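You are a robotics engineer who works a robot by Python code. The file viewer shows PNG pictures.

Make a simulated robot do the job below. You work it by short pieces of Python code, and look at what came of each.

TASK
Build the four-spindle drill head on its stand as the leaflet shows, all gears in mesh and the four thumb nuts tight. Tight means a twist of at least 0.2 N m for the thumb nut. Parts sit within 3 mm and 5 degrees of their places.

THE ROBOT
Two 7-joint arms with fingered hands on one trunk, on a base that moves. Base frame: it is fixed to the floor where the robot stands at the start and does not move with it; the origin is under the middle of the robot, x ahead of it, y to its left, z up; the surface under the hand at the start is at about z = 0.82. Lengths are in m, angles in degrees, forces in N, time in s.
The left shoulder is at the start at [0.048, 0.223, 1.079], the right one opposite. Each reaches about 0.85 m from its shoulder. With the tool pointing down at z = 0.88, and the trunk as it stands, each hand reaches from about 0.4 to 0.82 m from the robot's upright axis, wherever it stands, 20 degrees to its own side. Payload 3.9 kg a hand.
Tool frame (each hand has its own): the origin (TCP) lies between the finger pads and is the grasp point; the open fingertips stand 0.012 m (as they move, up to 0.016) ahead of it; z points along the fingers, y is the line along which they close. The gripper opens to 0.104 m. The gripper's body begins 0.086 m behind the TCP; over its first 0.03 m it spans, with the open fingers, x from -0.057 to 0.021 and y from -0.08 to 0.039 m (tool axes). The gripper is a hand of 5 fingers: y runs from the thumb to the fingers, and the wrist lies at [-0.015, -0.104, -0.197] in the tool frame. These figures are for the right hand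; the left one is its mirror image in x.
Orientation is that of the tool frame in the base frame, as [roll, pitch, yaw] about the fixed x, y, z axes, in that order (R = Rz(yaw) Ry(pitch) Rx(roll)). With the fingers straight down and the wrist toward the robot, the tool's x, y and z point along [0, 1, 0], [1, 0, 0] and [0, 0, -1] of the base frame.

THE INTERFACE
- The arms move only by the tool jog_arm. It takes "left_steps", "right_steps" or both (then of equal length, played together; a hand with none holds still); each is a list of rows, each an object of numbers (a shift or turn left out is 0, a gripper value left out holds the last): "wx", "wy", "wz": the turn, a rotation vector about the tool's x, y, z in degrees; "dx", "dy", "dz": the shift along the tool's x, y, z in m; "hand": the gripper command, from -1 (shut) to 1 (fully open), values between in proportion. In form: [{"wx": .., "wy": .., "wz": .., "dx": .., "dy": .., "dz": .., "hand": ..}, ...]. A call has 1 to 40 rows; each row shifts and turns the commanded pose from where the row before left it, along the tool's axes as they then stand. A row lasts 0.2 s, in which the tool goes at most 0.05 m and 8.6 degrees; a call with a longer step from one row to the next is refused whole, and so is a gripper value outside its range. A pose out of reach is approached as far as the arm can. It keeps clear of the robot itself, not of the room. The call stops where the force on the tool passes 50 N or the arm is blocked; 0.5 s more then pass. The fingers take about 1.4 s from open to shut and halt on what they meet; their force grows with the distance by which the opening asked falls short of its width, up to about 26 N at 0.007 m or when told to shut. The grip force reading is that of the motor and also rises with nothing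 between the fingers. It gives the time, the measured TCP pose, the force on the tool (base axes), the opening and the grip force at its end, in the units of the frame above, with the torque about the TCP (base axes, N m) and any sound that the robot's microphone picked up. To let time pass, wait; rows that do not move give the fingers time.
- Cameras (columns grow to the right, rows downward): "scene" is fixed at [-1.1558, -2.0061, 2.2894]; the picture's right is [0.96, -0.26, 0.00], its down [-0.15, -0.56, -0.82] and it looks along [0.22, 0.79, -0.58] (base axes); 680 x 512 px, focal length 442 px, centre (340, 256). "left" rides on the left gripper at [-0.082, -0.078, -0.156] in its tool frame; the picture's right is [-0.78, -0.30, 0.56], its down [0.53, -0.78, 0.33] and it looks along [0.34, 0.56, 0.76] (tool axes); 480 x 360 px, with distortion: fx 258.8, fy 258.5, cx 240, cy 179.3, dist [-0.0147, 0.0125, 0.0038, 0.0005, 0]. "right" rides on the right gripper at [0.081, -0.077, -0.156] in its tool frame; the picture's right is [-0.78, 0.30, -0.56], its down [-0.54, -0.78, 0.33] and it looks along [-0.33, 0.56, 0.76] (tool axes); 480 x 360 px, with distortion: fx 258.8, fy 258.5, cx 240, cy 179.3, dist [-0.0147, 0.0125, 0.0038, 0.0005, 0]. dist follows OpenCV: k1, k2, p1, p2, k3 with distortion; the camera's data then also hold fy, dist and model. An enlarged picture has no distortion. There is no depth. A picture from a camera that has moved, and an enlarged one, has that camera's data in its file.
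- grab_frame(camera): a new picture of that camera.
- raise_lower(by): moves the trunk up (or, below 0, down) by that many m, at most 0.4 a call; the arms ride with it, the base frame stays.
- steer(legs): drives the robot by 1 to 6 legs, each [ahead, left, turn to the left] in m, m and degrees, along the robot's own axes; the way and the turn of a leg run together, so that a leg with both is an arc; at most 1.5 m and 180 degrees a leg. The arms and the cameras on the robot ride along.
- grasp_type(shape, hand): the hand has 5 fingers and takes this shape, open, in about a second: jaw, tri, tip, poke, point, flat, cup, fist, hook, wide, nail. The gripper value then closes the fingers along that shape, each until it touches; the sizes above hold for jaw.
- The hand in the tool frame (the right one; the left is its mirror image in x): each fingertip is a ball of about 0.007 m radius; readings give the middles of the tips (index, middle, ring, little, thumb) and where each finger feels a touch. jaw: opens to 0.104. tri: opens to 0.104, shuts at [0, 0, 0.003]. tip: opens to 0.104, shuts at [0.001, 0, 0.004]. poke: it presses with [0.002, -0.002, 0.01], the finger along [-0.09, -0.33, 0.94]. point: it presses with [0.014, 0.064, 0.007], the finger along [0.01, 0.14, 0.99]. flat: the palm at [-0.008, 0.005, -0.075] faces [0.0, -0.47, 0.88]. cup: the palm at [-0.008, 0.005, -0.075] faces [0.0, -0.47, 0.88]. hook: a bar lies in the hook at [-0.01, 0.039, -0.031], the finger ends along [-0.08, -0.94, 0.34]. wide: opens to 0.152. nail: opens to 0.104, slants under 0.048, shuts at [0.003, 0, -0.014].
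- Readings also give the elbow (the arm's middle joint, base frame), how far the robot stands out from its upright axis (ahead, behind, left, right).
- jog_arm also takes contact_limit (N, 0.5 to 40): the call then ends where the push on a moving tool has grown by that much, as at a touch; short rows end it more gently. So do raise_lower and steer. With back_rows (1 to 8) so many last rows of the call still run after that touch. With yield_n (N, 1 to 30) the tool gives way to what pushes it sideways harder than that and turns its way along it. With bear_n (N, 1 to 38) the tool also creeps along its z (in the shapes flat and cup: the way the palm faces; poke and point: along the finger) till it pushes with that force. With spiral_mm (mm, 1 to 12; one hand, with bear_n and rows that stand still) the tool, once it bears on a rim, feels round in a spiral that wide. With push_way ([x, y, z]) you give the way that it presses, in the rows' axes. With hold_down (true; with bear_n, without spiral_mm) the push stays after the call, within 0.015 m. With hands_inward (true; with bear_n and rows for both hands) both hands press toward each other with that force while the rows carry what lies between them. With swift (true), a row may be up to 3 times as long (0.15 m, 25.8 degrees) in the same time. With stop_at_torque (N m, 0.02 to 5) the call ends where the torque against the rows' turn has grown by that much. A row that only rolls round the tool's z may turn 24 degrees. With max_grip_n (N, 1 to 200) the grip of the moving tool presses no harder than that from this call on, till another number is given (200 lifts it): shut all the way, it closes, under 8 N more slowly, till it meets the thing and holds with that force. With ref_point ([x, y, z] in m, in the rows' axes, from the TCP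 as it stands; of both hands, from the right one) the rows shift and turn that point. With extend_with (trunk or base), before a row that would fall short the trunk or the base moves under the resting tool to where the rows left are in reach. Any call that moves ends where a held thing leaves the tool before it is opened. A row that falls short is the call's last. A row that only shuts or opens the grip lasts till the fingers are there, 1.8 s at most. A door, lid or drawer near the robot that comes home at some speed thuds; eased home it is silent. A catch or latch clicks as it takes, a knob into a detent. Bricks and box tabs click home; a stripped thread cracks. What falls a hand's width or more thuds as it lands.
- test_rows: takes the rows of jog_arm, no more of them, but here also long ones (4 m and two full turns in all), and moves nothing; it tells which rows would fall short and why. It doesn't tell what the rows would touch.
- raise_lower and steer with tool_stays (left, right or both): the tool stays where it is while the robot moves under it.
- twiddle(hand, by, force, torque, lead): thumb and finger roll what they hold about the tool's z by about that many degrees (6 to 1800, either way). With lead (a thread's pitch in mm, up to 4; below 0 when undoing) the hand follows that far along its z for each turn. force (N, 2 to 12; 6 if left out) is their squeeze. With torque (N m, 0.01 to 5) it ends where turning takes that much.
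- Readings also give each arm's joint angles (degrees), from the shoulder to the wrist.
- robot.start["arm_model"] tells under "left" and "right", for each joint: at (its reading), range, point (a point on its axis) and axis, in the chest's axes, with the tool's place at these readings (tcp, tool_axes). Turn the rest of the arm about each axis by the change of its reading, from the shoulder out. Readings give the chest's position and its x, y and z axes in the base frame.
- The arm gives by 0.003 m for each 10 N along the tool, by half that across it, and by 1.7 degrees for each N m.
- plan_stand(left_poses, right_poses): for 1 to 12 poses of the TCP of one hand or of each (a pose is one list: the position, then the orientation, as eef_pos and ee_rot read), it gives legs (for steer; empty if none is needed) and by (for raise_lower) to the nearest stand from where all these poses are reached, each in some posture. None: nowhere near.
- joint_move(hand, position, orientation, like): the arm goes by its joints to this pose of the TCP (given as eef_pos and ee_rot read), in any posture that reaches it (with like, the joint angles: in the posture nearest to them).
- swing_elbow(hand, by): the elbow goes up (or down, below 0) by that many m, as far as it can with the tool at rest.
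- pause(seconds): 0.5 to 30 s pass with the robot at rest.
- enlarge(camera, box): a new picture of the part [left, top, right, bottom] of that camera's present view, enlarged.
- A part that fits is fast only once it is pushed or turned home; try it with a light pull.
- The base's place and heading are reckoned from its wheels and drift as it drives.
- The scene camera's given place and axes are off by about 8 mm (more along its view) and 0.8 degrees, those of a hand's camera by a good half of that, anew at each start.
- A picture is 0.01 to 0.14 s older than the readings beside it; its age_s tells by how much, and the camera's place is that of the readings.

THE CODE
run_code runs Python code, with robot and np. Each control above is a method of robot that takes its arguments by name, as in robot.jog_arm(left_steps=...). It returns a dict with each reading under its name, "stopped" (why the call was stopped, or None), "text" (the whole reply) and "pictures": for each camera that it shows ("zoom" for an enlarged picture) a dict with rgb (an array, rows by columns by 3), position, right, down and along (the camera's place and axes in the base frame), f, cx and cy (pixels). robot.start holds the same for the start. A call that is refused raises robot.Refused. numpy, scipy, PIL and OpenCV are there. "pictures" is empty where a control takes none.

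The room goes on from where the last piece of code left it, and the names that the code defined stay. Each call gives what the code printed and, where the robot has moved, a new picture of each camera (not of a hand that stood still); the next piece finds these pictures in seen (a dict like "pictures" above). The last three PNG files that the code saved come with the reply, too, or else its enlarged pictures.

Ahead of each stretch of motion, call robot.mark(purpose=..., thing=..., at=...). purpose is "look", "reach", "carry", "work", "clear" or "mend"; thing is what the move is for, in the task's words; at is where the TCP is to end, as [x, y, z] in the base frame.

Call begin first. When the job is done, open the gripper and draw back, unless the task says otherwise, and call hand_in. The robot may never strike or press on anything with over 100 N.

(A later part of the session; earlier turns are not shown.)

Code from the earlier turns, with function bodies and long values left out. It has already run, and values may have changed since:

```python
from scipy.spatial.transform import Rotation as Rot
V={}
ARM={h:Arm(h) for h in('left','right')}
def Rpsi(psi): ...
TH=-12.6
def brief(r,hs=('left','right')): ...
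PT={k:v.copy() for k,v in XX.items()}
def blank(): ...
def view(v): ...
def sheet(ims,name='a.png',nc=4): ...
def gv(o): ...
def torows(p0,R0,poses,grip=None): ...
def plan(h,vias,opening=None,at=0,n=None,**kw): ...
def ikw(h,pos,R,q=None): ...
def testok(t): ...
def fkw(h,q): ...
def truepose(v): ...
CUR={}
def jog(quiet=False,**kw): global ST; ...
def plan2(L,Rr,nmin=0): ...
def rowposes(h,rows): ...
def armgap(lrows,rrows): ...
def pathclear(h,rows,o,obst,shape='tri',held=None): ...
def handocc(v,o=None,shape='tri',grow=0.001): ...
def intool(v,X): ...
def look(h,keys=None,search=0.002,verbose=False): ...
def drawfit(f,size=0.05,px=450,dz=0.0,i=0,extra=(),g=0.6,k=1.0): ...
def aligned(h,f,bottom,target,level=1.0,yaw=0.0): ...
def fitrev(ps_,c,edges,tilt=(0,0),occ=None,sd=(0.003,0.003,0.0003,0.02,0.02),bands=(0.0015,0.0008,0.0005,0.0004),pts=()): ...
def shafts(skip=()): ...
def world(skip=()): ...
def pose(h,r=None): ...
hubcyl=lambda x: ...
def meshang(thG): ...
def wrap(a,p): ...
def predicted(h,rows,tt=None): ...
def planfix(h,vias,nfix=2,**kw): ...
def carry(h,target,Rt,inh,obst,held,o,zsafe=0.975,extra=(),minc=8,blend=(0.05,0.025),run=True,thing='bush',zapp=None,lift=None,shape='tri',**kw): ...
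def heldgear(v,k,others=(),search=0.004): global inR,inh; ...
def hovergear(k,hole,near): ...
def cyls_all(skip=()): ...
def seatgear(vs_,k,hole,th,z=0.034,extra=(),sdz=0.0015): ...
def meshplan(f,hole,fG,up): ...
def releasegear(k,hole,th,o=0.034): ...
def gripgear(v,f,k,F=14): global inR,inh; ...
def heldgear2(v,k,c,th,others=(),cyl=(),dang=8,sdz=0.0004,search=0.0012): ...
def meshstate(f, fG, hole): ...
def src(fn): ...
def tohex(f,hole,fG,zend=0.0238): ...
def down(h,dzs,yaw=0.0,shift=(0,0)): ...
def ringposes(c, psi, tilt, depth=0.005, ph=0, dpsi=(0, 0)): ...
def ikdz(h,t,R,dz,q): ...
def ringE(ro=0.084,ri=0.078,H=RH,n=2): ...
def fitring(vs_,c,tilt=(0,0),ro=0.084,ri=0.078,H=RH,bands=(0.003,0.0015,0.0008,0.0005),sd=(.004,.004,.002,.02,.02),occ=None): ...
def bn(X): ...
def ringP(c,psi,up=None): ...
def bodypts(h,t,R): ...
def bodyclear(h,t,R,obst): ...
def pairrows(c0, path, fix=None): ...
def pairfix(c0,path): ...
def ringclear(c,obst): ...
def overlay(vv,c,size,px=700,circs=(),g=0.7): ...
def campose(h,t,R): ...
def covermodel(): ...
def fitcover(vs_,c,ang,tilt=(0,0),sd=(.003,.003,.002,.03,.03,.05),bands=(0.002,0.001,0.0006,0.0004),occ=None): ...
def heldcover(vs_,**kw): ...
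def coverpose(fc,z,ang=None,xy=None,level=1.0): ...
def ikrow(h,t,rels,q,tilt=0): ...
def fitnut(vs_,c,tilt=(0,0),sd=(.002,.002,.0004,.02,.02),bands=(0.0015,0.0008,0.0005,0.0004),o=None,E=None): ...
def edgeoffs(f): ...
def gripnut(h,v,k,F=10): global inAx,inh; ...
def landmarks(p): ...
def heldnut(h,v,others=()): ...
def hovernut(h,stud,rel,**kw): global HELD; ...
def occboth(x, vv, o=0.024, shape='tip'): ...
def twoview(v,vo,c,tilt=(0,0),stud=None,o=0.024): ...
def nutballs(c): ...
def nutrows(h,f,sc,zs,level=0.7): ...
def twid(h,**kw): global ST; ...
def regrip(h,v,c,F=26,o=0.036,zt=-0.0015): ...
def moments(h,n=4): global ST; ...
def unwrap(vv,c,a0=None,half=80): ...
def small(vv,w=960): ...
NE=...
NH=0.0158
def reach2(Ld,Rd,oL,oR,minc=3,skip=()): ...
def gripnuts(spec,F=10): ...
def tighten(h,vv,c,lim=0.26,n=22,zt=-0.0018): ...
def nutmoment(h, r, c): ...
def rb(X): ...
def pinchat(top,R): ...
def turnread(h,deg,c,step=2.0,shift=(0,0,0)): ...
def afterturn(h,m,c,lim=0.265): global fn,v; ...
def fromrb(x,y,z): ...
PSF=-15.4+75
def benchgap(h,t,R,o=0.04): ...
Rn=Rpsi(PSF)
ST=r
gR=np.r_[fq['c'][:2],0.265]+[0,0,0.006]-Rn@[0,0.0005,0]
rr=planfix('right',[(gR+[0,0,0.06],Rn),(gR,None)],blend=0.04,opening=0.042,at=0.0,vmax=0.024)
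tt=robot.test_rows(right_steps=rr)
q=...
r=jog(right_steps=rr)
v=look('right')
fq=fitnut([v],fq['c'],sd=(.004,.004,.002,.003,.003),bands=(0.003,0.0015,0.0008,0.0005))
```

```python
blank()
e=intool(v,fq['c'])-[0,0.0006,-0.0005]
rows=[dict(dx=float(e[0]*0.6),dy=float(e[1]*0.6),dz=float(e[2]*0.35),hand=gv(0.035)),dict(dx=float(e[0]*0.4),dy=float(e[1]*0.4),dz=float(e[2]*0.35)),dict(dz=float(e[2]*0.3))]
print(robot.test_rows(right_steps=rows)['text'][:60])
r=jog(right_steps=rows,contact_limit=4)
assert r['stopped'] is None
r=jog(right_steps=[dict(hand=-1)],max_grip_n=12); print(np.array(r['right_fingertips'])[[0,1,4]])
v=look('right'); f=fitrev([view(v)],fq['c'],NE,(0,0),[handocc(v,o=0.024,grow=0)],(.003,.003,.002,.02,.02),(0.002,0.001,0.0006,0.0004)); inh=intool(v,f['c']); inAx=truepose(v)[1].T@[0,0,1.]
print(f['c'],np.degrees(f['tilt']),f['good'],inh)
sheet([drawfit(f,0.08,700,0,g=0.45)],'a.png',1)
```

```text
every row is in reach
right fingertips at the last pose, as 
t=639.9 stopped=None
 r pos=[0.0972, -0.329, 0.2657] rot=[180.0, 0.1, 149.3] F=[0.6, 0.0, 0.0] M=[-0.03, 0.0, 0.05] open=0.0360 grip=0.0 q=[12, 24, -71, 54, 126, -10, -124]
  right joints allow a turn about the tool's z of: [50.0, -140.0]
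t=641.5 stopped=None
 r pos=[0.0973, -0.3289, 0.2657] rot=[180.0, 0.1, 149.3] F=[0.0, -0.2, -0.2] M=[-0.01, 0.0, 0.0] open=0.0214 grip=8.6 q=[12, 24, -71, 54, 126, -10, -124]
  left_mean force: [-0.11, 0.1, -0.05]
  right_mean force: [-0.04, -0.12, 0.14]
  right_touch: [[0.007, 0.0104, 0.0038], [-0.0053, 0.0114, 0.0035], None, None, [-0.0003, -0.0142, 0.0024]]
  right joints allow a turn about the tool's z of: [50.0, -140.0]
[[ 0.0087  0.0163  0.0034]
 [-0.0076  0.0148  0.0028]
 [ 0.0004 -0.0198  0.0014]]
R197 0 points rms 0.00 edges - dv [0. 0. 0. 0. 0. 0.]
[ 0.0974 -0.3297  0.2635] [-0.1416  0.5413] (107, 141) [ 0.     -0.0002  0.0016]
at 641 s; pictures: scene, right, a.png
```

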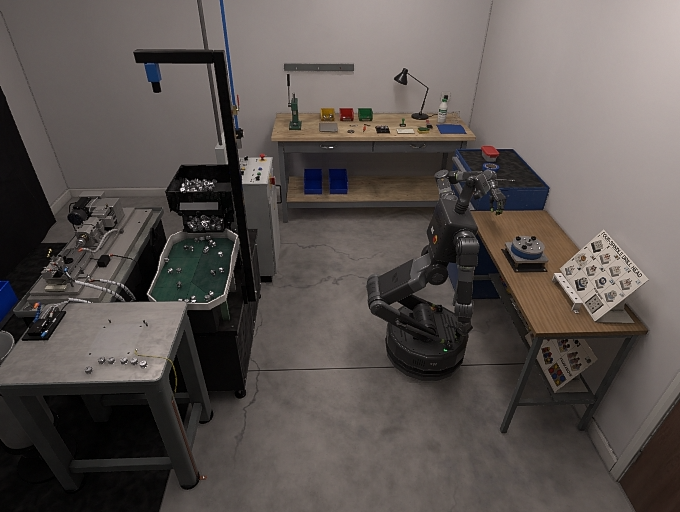

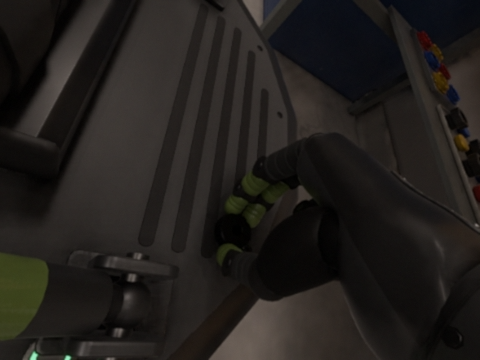

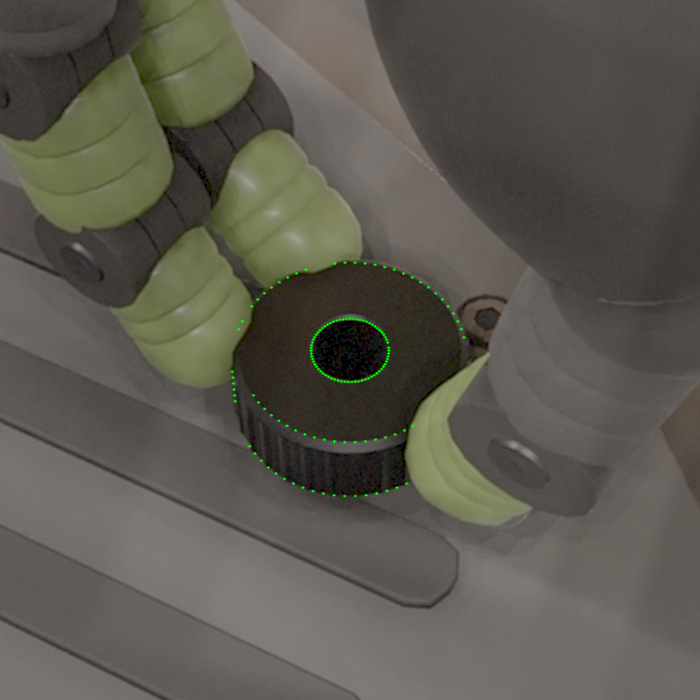

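```python
blank()
r=jog(right_steps=[dict(hand=gv(0.032)),dict(dz=0.0017,dy=-0.0004),dict(dz=0.0017)],contact_limit=4)
v=look('right'); q1=fitrev([view(v)],f['c'],NE,(0,0),[handocc(v,grow=0)],(.003,.003,.002,.003,.003),(0.002,0.001,0.0006,0.0004)); print(intool(v,q1['c']),q1['good'])
assert r['stopped'] is None and intool(v,q1['c'])[2]<0
r=jog(right_steps=[dict(hand=-1)],max_grip_n=12); print(np.array(r['right_fingertips'])[[0,1,4]])
v=look('right'); f=fitrev([view(v)],q1['c'],NE,(0,0),[handocc(v,o=0.024,grow=0)],(.003,.003,.002,.02,.02),(0.002,0.001,0.0006,0.0004)); inh=intool(v,f['c']); inAx=truepose(v)[1].T@[0,0,1.]
print(f['c'],np.degrees(f['tilt']),f['good'],inh)
sheet([drawfit(f,0.08,700,0,g=0.45)],'a.png',1)
```

```text
t=643.0 stopped=None
 r pos=[0.0972, -0.3288, 0.2657] rot=[180.0, 0.1, 149.3] F=[0.4, -0.5, 0.0] M=[-0.02, -0.01, 0.01] open=0.0323 grip=0.1 q=[12, 24, -71, 54, 126, -10, -124]
  right joints allow a turn about the tool's z of: [50.0, -140.0]
R198 0 points rms 0.00 edges - dv [0. 0. 0. 0. 0. 0.]
[-0.0002 -0.0001  0.002 ] (117, 160)
Traceback (most recent call last):
  File "code221", line 4, in <module>
    assert r['stopped'] is None and intool(v,q1['c'])[2]<0
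           ^^^^^^^^^^^^^^^^^^^^^^^^^^^^^^^^^^^^^^^^^^^^^^^
AssertionError
at 643 s; pictures: scene, right, a.png
```

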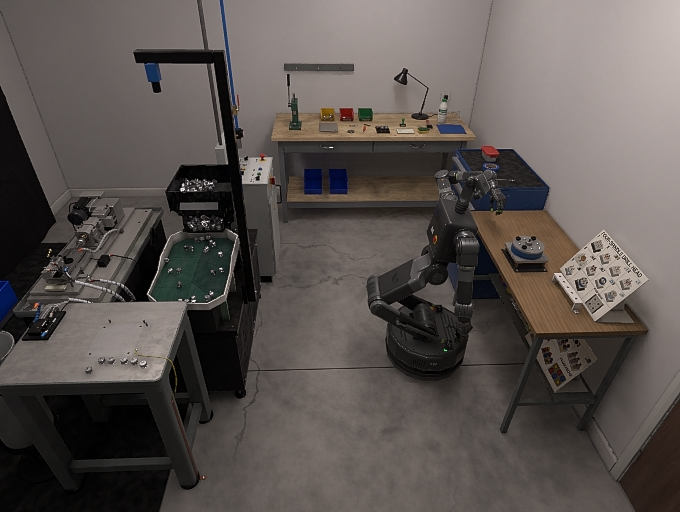

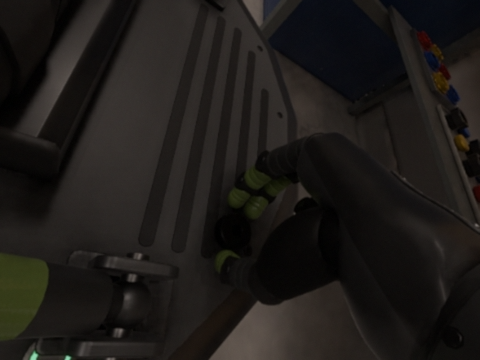

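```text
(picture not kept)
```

```python
blank()
print(r['text'][r['text'].find('right_fingertips'):])
for rows in([dict(dz=0.0005)],[dict(dz=0.003)],[dict(dz=0.008)],[dict(dz=0.015)],[dict(dz=-0.005)],[dict(wx=-4)],[dict(wx=-4,dz=0.003)],[dict(wx=4,dz=0.003)]):
    tt=robot.test_rows(right_steps=rows); key=[k for k in tt if k.startswith('right fingertips')][0]; print(rows,tt['text'].split('\n')[0][:200],np.array(tt[key])[[0,1,4],2])
```

```text
right_fingertips: [[0.0087, 0.0236, 0.0043], [-0.0074, 0.0226, 0.0041], [-0.0252, -0.0071, -0.0558], [-0.0362, -0.0081, -0.0616], [0.0006, -0.024, 0.0029]]
right_joint angles: [11.6, 23.6, -70.9, 53.8, 126.2, -9.9, -123.5]
right_elbow: [-0.0564, -0.5233, 0.7273]
right joints allow a turn about the tool's z of: [50.0, -140.0]
trunk travel left (down, up): [-0.162, 0.23]
robot x, y, heading: [-0.0385, -0.1773, -15.4]
stands out: [0.413, 0.429, 0.618, 0.411]
chest position: [-0.0127, -0.1836, 1.0431]
chest axes: [[0.9473, -0.2604, -0.1868], [0.2649, 0.9643, -0.0011], [0.1804, -0.0484, 0.9824]]
[{'dz': 0.0005}] every row is in reach [0.26  0.26  0.261]
[{'dz': 0.003}] every row is in reach [0.258 0.258 0.259]
[{'dz': 0.008}] right hand would fall short: row 1 (row 1: the arm would meet the robot's body; short by 0.008 m and 0.0 degrees; no clear posture reaches the last pose from here; it does with the base -0.071 m ahead [0.253 0.253 0.254]
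[{'dz': 0.015}] right hand would fall short: row 1 (row 1: the arm would meet the robot's body; short by 0.015 m and 0.0 degrees; no clear posture reaches the last pose from here; it does with the base -0.071 m ahead [0.246 0.246 0.247]
[{'dz': -0.005}] every row is in reach [0.266 0.266 0.267]
[{'wx': -4}] right hand would fall short: row 1 (row 1: the arm would meet the robot's body; short by 0.0 m and 3.0 degrees; no clear posture reaches the last pose from here; it does with the base 0.0 m ahead and  [0.262 0.262 0.26 ]
[{'wx': -4, 'dz': 0.003}] right hand would fall short: row 1 (row 1: the arm would meet the robot's body; short by 0.002 m and 4.0 degrees; no clear posture reaches the last pose from here; it does with the base -0.071 m ahead [0.259 0.259 0.257]
[{'wx': 4, 'dz': 0.003}] right hand would fall short: row 1 (row 1: the arm would meet the robot's body; short by 0.002 m and 4.0 degrees; no clear posture reaches the last pose from here; it does with the base -0.071 m ahead [0.256 0.256 0.26 ]
at 643 s; pictures: scene, a.png
```

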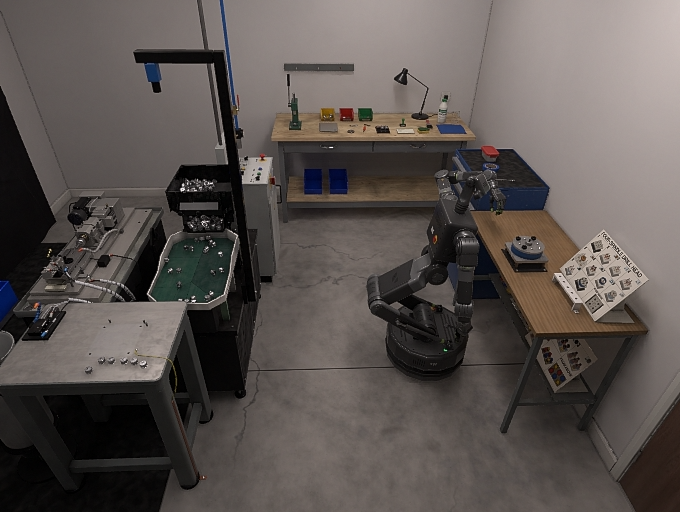

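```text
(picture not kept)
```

```python
blank()
def fitheld(v,c,tilt=(0,0),sdz=.0008):
    f=fitrev([view(v)],c,NE,tilt,[handocc(v,o=0.024,grow=0)],(.002,.002,sdz,.03,.03),(0.0015,0.0008,0.0005,0.0004)); print('nut in hand',np.round(1000*intool(v,f['c']),1),'tilt',np.round(np.degrees(f['tilt']),1),f['good']); return f
r=jog(right_steps=[dict(hand=-1),dict(),dict()],max_grip_n=11); print(np.array(r['right_fingertips'])[[0,1,4]])
v=look('right'); f=fitheld(v,q1['c']); inh=intool(v,f['c'])
robot.mark(purpose='carry',thing='thumb nut',at=list(map(float,PT['sFR']+[0,0,0.02])))
r=jog(right_steps=[dict(dz=-0.004),dict(dz=-0.008),dict(dz=-0.008)]); print(np.array(r['right_fingertips'])[[0,1,4]])
v=look('right'); t,R=truepose(v); f=fitheld(v,t+R@inh)
sheet([drawfit(f,0.08,700,0,g=0.45)],'a.png',1)
```

```text
t=644.9 stopped=None
 r pos=[0.0973, -0.3287, 0.2653] rot=[180.0, 0.1, 149.3] F=[0.4, 0.4, 0.5] M=[0.02, -0.03, -0.03] open=0.0194 grip=10.4 q=[12, 24, -71, 54, 126, -10, -124]
  left_mean force: [-0.02, 0.02, -0.25]
  right_mean force: [-0.12, 0.04, 0.22]
  right_touch: [[0.007, 0.0116, 0.0034], [-0.0067, 0.0112, 0.0029], None, None, [-0.0009, -0.0135, 0.0032]]
  right joints allow a turn about the tool's z of: [50.0, -140.0]
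[[ 0.0092  0.0155  0.004 ]
 [-0.0092  0.0152  0.0028]
 [ 0.0001 -0.0199  0.0033]]
R199 0 points rms 0.00 edges - dv [0. 0. 0. 0. 0. 0.]
nut in hand [-0.3  0.5  1.3] tilt [-0.6 -0.1] (114, 149)
t=645.9 stopped=None
 r pos=[0.0975, -0.328, 0.2847] rot=[180.0, 0.1, 149.3] F=[0.2, -0.4, 0.1] M=[0.03, 0.0, 0.01] open=0.0188 grip=11.5 q=[16, 28, -81, 62, 126, -4, -115]
  right_touch: [[0.0066, 0.0113, 0.0045], [-0.0059, 0.0108, 0.0041], None, None, [-0.0008, -0.0125, 0.003]]
  right joints allow a turn about the tool's z of: [60.0, -210.0]
[[ 0.0092  0.0155  0.004 ]
 [-0.0093  0.0158  0.0044]
 [-0.0003 -0.0181  0.0026]]
R200 0 points rms 0.00 edges - dv [0. 0. 0. 0. 0. 0.]
nut in hand [-0.3  0.5  1.5] tilt [-0.7  1.1] (116, 147)
at 646 s; pictures: scene, right, a.png
```

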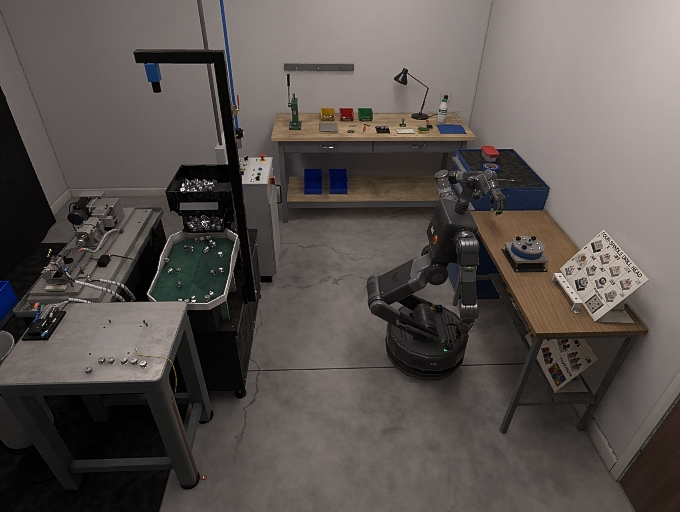

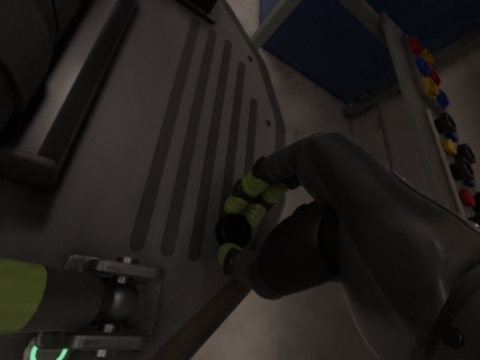

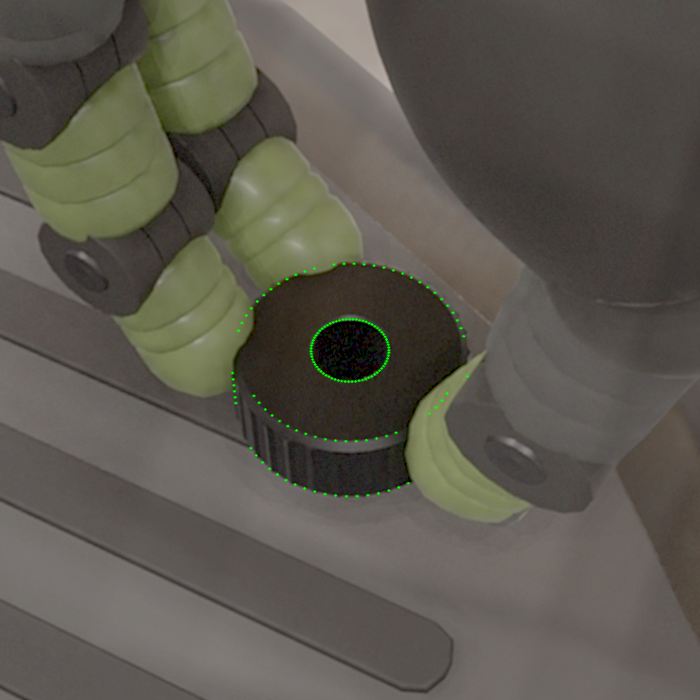

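```python
blank()
r=robot.raise_lower(by=0.12,tool_stays='left'); ST=r; CUR.clear(); brief(r); print(rb(r['right_elbow']))
v=look('right'); t,R=truepose(v); f=fitheld(v,t+R@inh); inh=intool(v,f['c'])
vl=look('left')
Rs=Rpsi(TH+60); tg=PT['sFR']+[0,0,NH+0.010]-Rs@inh; t,R=pose('right')
vias=[(fromrb(0.175,-0.125,0.55),None),(fromrb(0.17,-0.38,0.70),None),(fromrb(0.20,-0.45,0.91),Rpsi(TH+66)),([tg[0]-0.01,tg[1]-0.03,0.99],Rs),(tg,None)]
rr=planfix('right',vias,blend=[0.09,0.06,0.06,0.02],vmax=0.038); tt=robot.test_rows(right_steps=rr); print(len(rr),tt['text'][:400])
pc=pathclear('right',rr,0.02,world(),'tri',held=(0.0137,0.018)); print(pc,armgap(None,rr)); print([round(1000*benchgap('right',*x)) for x in rowposes('right',rr)])
q=ST['right_joint angles']
for t,R in rowposes('right',rr)[::3]:
    q,e,m=ikw('right',t,R,q); print(np.round(rb(t),2),np.round(rb(fkw('right',q)[2][3]),2),np.round(q))
```

```text
t=648.3 stopped=None
 l pos=[0.3698, -0.031, 0.9749] rot=[167.8, -0.1, 3.3] F=[0.1, 0.3, 0.4] M=[-0.01, 0.0, 0.02] open=0.0398 grip=0.0 q=[94, 86, -95, 122, 124, -50, -50]
 r pos=[0.0979, -0.328, 0.4052] rot=[179.9, 0.4, 149.4] F=[0.4, -0.2, -0.4] M=[-0.02, 0.02, -0.01] open=0.0188 grip=10.9 q=[-3, 18, -43, 54, 84, -24, -102]
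  right_touch: [[0.0068, 0.0113, 0.0038], [-0.0057, 0.0111, 0.004], None, None, [-0.0004, -0.0132, 0.003]]
[ 0.0104 -0.3094  0.8521]
R201 0 points rms 0.00 edges - dv [0. 0. 0. 0. 0. 0.]
nut in hand [-0.2  0.4  1.2] tilt [-1.   0.5] (117, 146)
L202 0 points rms 0.00 edges 233/250 dv [ 0.2 -0.5  0.8 -0.7 -0.2  0.1]
drift [ 2.8  0.2 -1.4]
33 every row is in reach
right fingertips at the last pose, as now bent (base frame): [[0.443, -0.367, 0.966], [0.457, -0.379, 0.966], [0.455, -0.404, 1.035], [0.464, -0.412, 1.04], [0.428, -0.397, 0.967]]
[152 151 151 150 151 151 156 165 180 199 221 244 264 280 290 296 303 308 292 260 227 197 170 147 122  96  75  54  38  36  24  14  10] [336 336 336 336 336 336 336 336 336 336 336 336 336 336 336 336 336 336 336 336 336 336 336 336 336 336 336 336 336 330 311 297 292]
[81, 81, 81, 80, 81, 82, 84, 86, 88, 91, 93, 94, 94, 92, 94, 98, 113, 119, 118, 109, 104, 106, 112, 118, 124, 131, 137, 144, 150, 157, 154, 144, 141]
[ 0.17 -0.11  0.41] [ 0.01 -0.31  0.85] [  -3.   19.  -45.   56.   83.  -24. -100.]
[ 0.17 -0.12  0.5 ] [ 0.01 -0.4   0.89] [ -4.  35. -54.  85.  56. -24. -57.]
[ 0.17 -0.19  0.59] [ 0.01 -0.48  0.97] [ -3.  56. -57. 106.  57. -23. -45.]
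[ 0.17 -0.29  0.64] [ 0.02 -0.54  1.07] [ -6.  76. -55. 111.  96. -17. -76.]
[ 0.17 -0.38  0.71] [ 0.02 -0.55  1.17] [  38.   94.  -98.  111.  145.  -23. -119.]
[ 0.19 -0.42  0.82] [-0.07 -0.53  1.2 ] [  71.  111. -108.  116.  128.  -46.  -97.]
[ 0.22 -0.42  0.91] [-0.09 -0.53  1.19] [ 83. 115. -95. 119. 124. -63. -78.]
[ 0.3  -0.34  0.94] [-0.01 -0.55  1.19] [ 69. 100. -76. 124. 118. -55. -55.]
[ 0.37 -0.26  0.96] [ 0.1  -0.54  1.13] [ 60.  78. -57. 120. 102. -61. -29.]
[ 0.45 -0.18  0.97] [ 0.21 -0.49  1.11] [ 71.  57. -62. 110.  92. -67. -16.]
[ 0.51 -0.09  0.98] [ 0.28 -0.41  1.11] [ 79.  39. -68.  95.  87. -68. -11.]
at 648 s; pictures: scene, right, a.png
```

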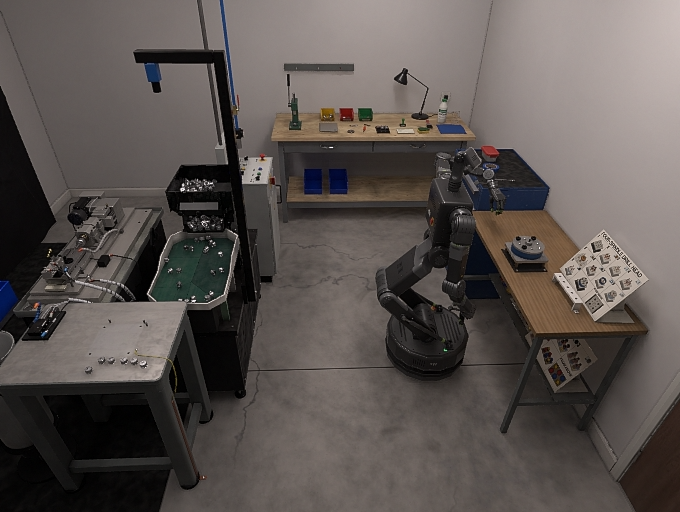

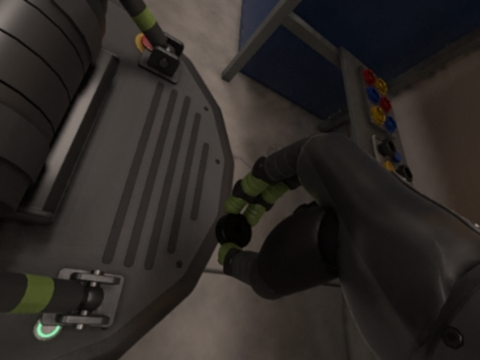

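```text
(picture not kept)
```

```python
blank()
assert testok(tt)
robot.mark(purpose='carry',thing='thumb nut',at=list(map(float,tg)))
r=jog(right_steps=rr); print(rb(r['right_elbow']))
HELD=[PT['sFR']+[0,0,NH+0.010]]
v=look('right'); vl=look('left'); t,R=truepose(v); f=fitheld(v,t+R@inh); print('single',f['c']-NH*f['ax']-PT['sFR'])
sheet([drawfit(f,0.07,600,-0.012,0,g=0.5,extra=[(PT['sFR'],0.003),(PT['sFR']-[0,0,0.012],0.004)]),overlay(vl,PT['sFR']+[0,0,0.01],0.09,600,[(PT['sFR'],0.003),(f['c'],0.0125)],g=0.5)],'a.png',2)
```

```text
t=656.5 stopped=None
 r pos=[0.4414, -0.384, 0.9706] rot=[-179.9, -0.2, 137.6] F=[-0.7, 0.3, -0.3] M=[-0.01, 0.02, 0.06] open=0.0193 grip=11.1 q=[-66, 147, 59, 94, 119, -35, -17]
  right_touch: [[0.0062, 0.0106, 0.0039], [-0.0059, 0.0117, 0.0038], None, None, [-0.0001, -0.0137, 0.0039]]
  right joints allow a turn about the tool's z of: [30.0, 0.0]
[ 0.2927 -0.3894  1.2608]
R203 0 points rms 0.00 edges 171/202 dv [-0.5 -0.2 -0.4 -0.1  1.3  1. ]
L204 0 points rms 0.00 edges 241/263 dv [ 0.  -0.1  0.1  0.1 -0.1 -0.1]
nut in hand [-0.3  0.1  1.2] tilt [-0.5 -0.1] (126, 144)
single [-0.0016 -0.0002  0.0089]
at 656 s; pictures: scene, right, a.png
```

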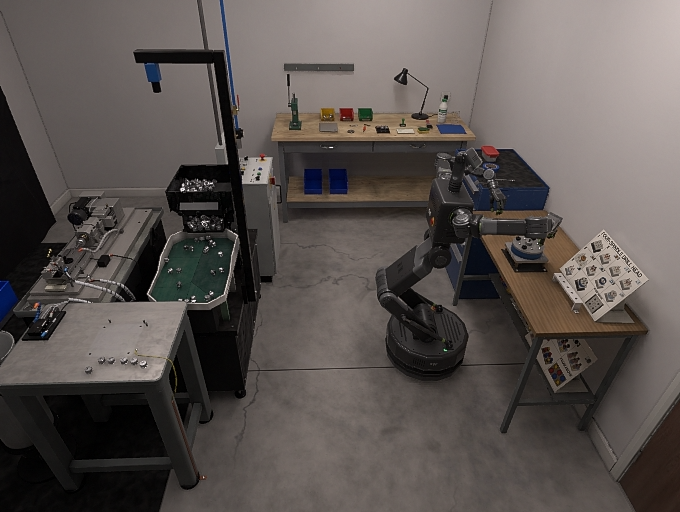

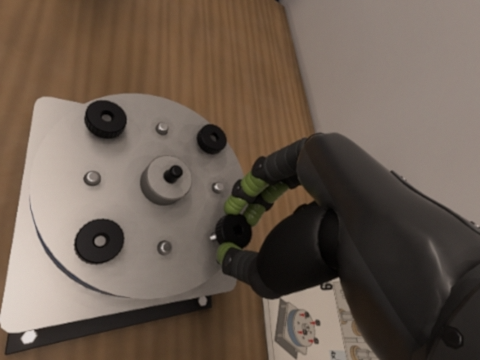

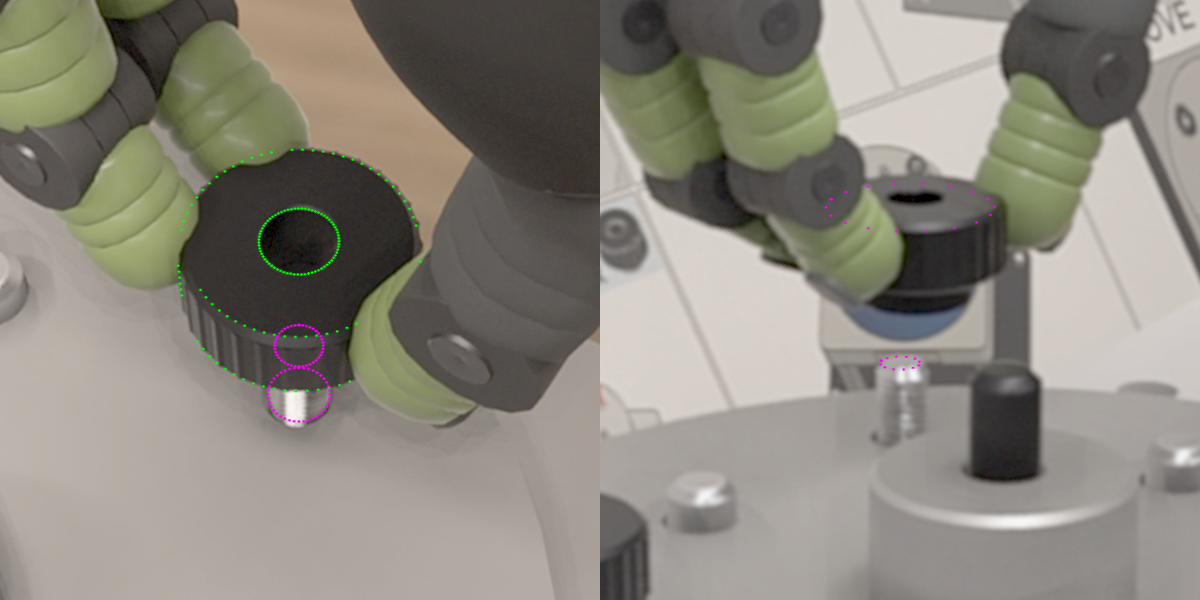

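```python
blank()
def occboth(x,vv,o=0.024,shape=None): return handocc(vv,o=o,shape=shape or SHAPE[V[vv]['cam']],grow=0.0)
SHAPE={'right':'tri','left':'tri'}
f,s=twoview(v,vl,f['c'],f['tilt'],stud='sFR'); inh=intool(v,f['c'])
rows=nutrows('right',f,s['c'],(0.006,0.003,0.001,-0.001,-0.003,-0.005,-0.0065,-0.0075),level=0.5)
tt=robot.test_rows(right_steps=rows); print(tt['text']); near=predicted('right',[dict(dz=-0.0005)]).mean(0); print('drift',predicted('right',rows,tt).mean(0)-near)
t,R=pose('right')
for nm,vias in(('up',[(t+[0,0,0.03],None)]),('back',[(t+[0,0,0.02],None),(np.array([0.335,-0.545,0.99]),None)]),('right',[(t+[0,0,0.02],None),(np.array([0.42,-0.56,1.0]),None)])):
    print(nm,robot.test_rows(right_steps=plan('right',vias))['text'].split('\n')[0][:300])
sheet([drawfit(f,0.06,600,-0.012,0,g=0.5,extra=[(s['c'],0.003),(s['c']-[0,0,0.012],0.004)]),drawfit(f,0.06,600,-0.012,1,g=0.5,extra=[(s['c'],0.003),(s['c']-[0,0,0.012],0.004)])],'a.png',2)
```

```text
nut [ 0.4391 -0.3833  0.9694] [-0.4  0.4] [(213, 312), (216, 313), (203, 289), (185, 271)] in hand [ 0.0003 -0.0005 -0.0001]
stud [ 0.     -0.      0.0001] (67, 78)  nut bottom - stud [-0.0026 -0.0001  0.0101]
right hand would fall short: row 6 (row 6: joint 1, 2 at its end (1 is at the shoulder); short by 0.003 m and 0.0 degrees; another posture of the arm reaches the last pose; with extend_with the robot looks for a place from which the rows are in reach)
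right fingertips at the last pose, as now bent (base frame): [[0.446, -0.366, 0.949], [0.458, -0.378, 0.95], [0.458, -0.404, 1.018], [0.466, -0.413, 1.023], [0.43, -0.398, 0.95]]
drift [0.0002 0.     0.    ]
up every row is in reach
back every row is in reach
right every row is in reach
at 656 s; pictures: scene, a.png
```

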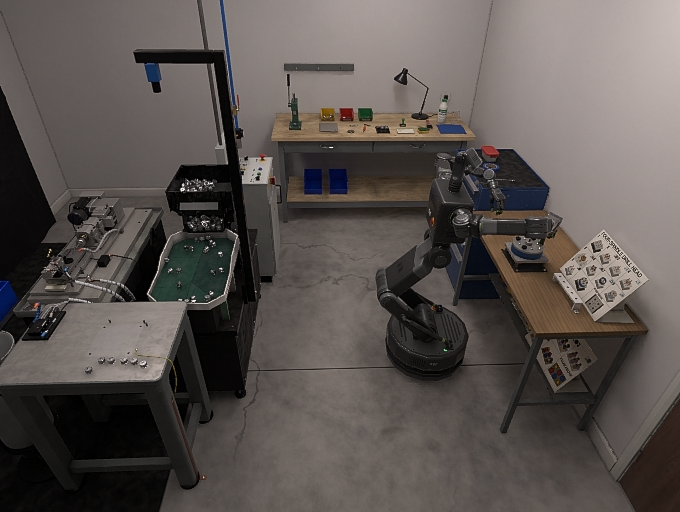

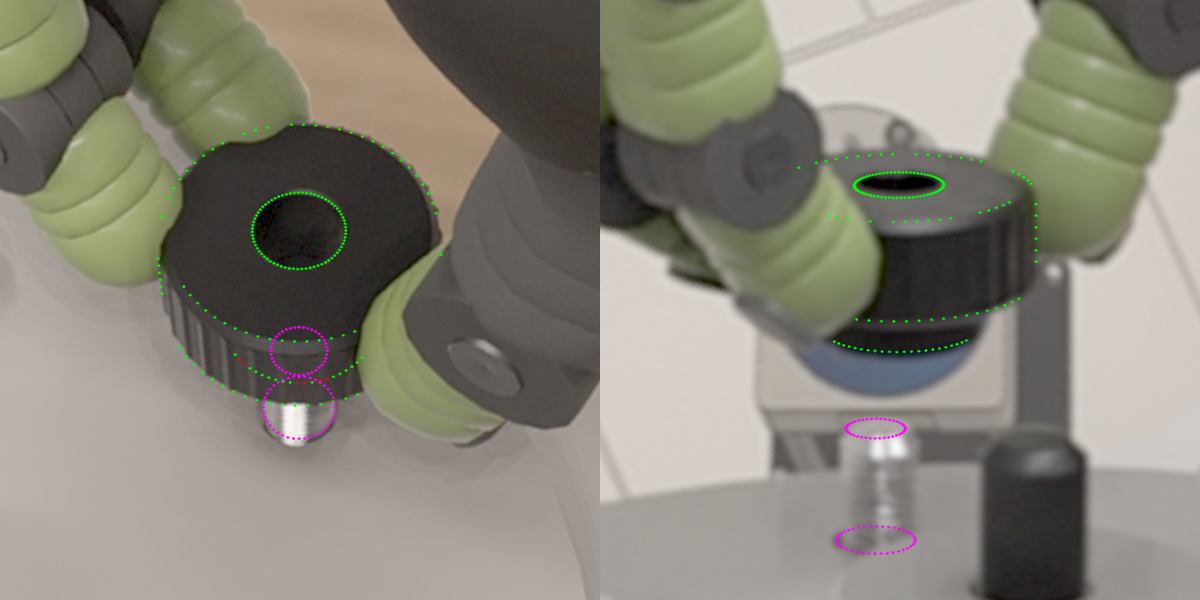

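```python
blank()
sc=s['c']+[-0.0003,0,0]
def nutrows2(zs,yaw=0,tilt=0):
    t0,R0=pose('right'); P=[]; z0=(f['c']-NH*f['ax']-sc)[2]
    for z_ in zs:
        u=min(1,(z0-z_)/(z0-zs[-1])); t,R=aligned('right',f,-NH,sc+[0,0,z_],level=0.5,yaw=yaw*u)
        Q=Rot.from_rotvec(R[:,0]*np.radians(-tilt*u)).as_matrix(); b=sc+[0,0,z_]; P.append((b+Q@(t-b),Q@R))
    return torows(t0,R0,P),P
zs=(0.006,0.003,0.001,-0.001,-0.003,-0.005,-0.0065,-0.0075)
for yaw,tilt in((0,0),(-5,0),(-10,0),(-20,0),(5,0),(10,0),(0,1),(0,2),(-10,1),(-20,1),(0,-1)):
    rows,P=nutrows2(zs,yaw,tilt); q=np.array(ST['right_joint angles']); c=np.array(ST['chest position']); C=np.array(ST['chest axes']).T
    t0,R0=fkw('right',q)[:2]; dt=t0-pose('right')[0]; E=[]
    for t,R in P:
        q,e,m=ARM['right'].ik(C.T@(t+dt-c),C.T@(R@pose('right')[1].T@R0),q,null=0); E.append(round(e*1000,1))
    print(yaw,tilt,robot.test_rows(right_steps=rows)['text'].split('\n')[0][:130],E,np.round(q))
```

```text
0 0 right hand would fall short: row 7 (row 7: joint 1, 2 at its end (1 is at the shoulder); short by 0.003 m and 0.0 degrees; another [np.float64(0.0), np.float64(0.1), np.float64(1.3), np.float64(2.6), np.float64(3.8), np.float64(5.1), np.float64(6.0), np.float64(6.7)] [-66. 147.  57.  94. 120. -32. -18.]
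-5 0 every row is in reach [np.float64(0.0), np.float64(0.1), np.float64(0.1), np.float64(0.1), np.float64(0.1), np.float64(0.5), np.float64(1.1), np.float64(1.5)] [-66. 147.  57.  96. 111. -31.  -7.]
-10 0 every row is in reach [np.float64(0.1), np.float64(0.2), np.float64(0.1), np.float64(0.1), np.float64(0.1), np.float64(0.1), np.float64(0.1), np.float64(0.0)] [-66. 147.  57.  98. 103. -31.   6.]
-20 0 every row is in reach [np.float64(0.3), np.float64(0.3), np.float64(0.2), np.float64(0.1), np.float64(0.1), np.float64(0.1), np.float64(0.0), np.float64(0.0)] [-65. 147.  57. 101.  87. -33.  29.]
5 0 right hand would fall short: row 3, 7 (row 3: joint 1, 2 at its end (1 is at the shoulder); short by 0.003 m and 1.0 degrees; anot [np.float64(0.0), np.float64(2.7), np.float64(4.7), np.float64(6.7), np.float64(8.7), np.float64(10.8), np.float64(12.4), np.float64(13.5)] [-66. 147.  56.  91. 127. -34. -29.]
10 0 right hand would fall short: row 2, 5, 8 (row 2: joint 1, 2 at its end (1 is at the shoulder); short by 0.003 m and 2.0 degrees; a [np.float64(1.4), np.float64(5.6), np.float64(8.5), np.float64(11.5), np.float64(14.5), np.float64(17.7), np.float64(20.1), np.float64(21.7)] [-66. 147.  56.  89. 133. -36. -39.]
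0 1 every row is in reach [np.float64(0.0), np.float64(0.0), np.float64(0.0), np.float64(0.0), np.float64(0.1), np.float64(0.8), np.float64(1.4), np.float64(1.8)] [-66. 147.  56.  94. 120. -31. -19.]
0 2 every row is in reach [np.float64(0.0), np.float64(0.0), np.float64(0.0), np.float64(0.0), np.float64(0.0), np.float64(0.0), np.float64(0.0), np.float64(0.0)] [-66. 147.  56.  95. 121. -29. -20.]
-10 1 every row is in reach [np.float64(0.0), np.float64(0.1), np.float64(0.1), np.float64(0.1), np.float64(0.1), np.float64(0.1), np.float64(0.0), np.float64(0.0)] [-65. 147.  55.  98. 104. -28.   5.]
-20 1 every row is in reach [np.float64(0.2), np.float64(0.2), np.float64(0.1), np.float64(0.1), np.float64(0.1), np.float64(0.0), np.float64(0.0), np.float64(0.0)] [-64. 147.  56. 102.  86. -31.  31.]
0 -1 right hand would fall short: row 4 (row 4: joint 1, 2 at its end (1 is at the shoulder); short by 0.003 m and 0.0 degrees; another [np.float64(0.0), np.float64(2.2), np.float64(4.0), np.float64(5.8), np.float64(7.6), np.float64(9.4), np.float64(10.7), np.float64(11.6)] [-66. 147.  57.  93. 119. -33. -18.]
at 656 s; pictures: scene, a.png
```

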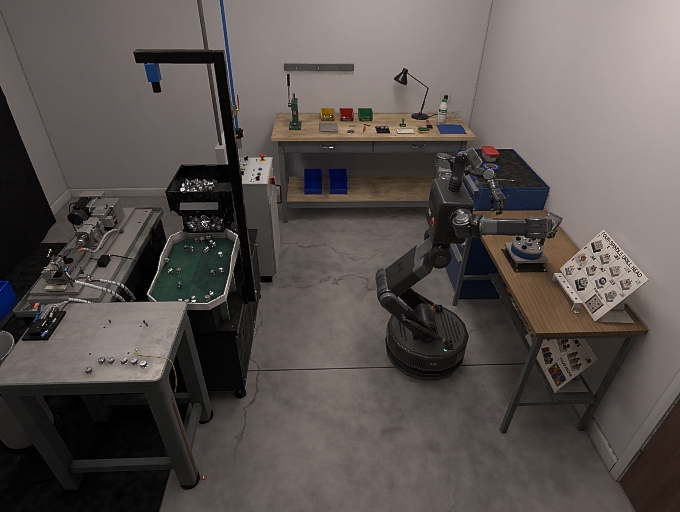

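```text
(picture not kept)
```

```python
blank()
import inspect
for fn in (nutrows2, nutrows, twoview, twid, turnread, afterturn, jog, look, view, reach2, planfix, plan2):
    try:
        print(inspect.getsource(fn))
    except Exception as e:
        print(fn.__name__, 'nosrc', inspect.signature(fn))
print(pose('right')); print(pose('left'))
print(f); print(s); print(sc, inh)
```

```text
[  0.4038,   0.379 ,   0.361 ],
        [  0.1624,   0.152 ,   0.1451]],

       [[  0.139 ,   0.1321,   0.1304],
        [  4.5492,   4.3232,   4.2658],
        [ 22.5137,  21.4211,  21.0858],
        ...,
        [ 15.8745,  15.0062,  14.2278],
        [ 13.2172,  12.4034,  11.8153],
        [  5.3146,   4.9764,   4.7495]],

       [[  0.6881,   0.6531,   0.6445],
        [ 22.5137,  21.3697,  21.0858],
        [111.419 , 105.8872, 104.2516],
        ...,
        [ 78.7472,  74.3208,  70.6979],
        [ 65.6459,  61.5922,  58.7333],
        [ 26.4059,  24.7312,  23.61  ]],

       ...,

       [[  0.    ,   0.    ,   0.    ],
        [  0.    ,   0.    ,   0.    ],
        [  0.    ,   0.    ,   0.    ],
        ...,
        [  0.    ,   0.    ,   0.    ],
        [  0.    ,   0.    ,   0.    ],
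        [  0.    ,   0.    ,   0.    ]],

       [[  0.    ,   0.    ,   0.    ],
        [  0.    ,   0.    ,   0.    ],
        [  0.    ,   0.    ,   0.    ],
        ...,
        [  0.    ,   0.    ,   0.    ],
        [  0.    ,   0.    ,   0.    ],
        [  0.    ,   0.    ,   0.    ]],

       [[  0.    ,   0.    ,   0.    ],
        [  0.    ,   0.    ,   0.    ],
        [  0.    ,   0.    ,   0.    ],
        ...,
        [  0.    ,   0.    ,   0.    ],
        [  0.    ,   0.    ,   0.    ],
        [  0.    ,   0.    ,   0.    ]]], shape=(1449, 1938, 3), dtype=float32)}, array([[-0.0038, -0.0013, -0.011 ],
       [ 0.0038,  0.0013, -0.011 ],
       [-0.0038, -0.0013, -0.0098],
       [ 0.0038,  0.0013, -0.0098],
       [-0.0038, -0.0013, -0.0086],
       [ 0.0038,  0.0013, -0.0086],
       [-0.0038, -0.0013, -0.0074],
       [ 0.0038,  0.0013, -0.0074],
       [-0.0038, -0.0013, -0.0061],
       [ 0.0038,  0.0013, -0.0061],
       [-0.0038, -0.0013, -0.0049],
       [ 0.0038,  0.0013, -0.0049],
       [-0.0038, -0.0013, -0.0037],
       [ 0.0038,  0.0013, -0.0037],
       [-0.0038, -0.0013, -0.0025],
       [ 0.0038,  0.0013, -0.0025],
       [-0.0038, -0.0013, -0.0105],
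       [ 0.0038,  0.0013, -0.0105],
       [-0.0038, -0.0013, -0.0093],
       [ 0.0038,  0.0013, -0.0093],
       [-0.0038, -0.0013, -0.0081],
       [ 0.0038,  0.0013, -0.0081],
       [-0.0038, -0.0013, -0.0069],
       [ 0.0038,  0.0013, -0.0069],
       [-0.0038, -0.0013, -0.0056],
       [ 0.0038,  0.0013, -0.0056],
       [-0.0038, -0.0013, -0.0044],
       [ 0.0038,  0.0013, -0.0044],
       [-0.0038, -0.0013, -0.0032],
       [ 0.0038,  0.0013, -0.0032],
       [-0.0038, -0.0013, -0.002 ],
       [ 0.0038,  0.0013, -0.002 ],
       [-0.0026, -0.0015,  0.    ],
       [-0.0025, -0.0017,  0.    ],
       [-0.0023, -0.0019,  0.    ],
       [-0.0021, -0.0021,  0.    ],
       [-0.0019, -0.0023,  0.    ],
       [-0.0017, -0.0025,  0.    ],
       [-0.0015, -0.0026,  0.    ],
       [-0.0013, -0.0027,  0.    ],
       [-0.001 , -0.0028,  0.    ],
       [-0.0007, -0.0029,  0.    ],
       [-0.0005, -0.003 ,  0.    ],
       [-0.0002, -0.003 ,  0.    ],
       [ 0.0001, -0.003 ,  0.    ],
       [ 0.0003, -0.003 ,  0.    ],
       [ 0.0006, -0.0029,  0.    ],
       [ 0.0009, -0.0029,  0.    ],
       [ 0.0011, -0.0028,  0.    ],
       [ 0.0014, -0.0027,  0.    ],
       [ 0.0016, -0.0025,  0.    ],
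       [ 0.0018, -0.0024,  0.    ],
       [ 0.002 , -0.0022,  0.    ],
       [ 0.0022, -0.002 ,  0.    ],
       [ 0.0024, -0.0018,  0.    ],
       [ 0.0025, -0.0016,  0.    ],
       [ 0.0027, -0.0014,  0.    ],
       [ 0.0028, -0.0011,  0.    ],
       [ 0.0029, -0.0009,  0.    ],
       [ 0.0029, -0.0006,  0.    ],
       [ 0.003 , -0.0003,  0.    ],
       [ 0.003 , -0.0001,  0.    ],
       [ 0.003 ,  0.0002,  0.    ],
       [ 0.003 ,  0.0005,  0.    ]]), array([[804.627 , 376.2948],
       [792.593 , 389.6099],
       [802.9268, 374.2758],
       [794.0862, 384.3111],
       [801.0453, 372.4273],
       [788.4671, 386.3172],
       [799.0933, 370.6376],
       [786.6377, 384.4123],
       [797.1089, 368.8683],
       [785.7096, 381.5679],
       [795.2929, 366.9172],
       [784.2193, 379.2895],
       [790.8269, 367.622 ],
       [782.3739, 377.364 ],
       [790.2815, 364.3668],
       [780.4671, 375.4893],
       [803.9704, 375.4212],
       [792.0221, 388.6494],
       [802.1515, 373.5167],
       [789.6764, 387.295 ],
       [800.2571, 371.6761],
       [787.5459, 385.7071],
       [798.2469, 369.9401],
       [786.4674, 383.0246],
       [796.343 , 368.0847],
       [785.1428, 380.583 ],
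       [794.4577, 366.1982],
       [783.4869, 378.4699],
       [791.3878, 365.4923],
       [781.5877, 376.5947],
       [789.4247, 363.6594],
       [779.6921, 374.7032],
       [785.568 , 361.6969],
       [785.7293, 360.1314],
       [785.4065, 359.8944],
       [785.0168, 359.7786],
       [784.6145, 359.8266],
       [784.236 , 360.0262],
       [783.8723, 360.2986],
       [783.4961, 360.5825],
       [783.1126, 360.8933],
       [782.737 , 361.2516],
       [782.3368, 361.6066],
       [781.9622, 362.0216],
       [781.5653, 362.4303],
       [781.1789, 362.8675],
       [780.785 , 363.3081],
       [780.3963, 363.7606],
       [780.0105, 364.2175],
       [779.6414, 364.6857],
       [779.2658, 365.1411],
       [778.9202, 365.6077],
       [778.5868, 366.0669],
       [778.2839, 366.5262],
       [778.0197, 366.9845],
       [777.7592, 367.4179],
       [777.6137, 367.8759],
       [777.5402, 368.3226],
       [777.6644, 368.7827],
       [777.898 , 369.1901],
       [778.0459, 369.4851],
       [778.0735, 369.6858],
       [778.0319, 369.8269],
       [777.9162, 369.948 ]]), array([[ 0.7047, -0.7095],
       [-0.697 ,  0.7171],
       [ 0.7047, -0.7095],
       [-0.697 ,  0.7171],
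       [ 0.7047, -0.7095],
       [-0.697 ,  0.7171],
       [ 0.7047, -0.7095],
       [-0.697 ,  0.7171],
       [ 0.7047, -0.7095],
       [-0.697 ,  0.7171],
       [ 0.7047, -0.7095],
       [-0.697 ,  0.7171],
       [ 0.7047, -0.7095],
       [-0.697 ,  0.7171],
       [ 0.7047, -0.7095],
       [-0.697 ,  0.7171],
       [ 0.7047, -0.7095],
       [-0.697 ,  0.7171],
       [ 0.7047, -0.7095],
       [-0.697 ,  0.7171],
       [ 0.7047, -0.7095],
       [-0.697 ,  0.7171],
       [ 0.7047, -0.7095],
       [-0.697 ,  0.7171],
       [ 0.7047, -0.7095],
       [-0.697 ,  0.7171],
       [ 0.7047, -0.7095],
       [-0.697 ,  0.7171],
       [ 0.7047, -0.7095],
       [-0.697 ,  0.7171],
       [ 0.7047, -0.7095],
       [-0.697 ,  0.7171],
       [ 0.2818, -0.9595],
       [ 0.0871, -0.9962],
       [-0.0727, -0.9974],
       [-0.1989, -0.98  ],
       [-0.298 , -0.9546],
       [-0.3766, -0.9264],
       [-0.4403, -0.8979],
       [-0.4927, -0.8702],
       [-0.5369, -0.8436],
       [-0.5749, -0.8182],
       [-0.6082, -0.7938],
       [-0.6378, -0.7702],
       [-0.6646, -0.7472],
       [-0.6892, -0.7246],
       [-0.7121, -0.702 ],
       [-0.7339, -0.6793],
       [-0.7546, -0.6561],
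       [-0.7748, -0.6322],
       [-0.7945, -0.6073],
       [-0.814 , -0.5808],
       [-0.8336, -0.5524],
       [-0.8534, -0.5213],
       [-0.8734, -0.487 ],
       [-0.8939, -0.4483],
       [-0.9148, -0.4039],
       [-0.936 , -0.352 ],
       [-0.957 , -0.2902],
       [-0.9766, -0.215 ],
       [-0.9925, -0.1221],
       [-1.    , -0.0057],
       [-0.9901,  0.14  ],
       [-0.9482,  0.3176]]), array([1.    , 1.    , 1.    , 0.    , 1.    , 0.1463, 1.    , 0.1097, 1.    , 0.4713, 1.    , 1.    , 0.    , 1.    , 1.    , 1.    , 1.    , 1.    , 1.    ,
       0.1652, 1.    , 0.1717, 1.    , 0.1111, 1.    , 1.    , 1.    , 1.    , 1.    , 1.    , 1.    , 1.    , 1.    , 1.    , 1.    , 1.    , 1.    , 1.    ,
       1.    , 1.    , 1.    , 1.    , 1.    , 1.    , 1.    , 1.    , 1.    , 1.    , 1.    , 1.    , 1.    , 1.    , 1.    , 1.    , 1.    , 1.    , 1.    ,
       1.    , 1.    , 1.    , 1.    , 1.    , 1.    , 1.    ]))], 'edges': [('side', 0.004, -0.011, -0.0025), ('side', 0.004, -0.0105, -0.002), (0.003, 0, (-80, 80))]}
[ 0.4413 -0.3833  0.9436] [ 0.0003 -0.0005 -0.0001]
at 656 s; pictures: a.png
```

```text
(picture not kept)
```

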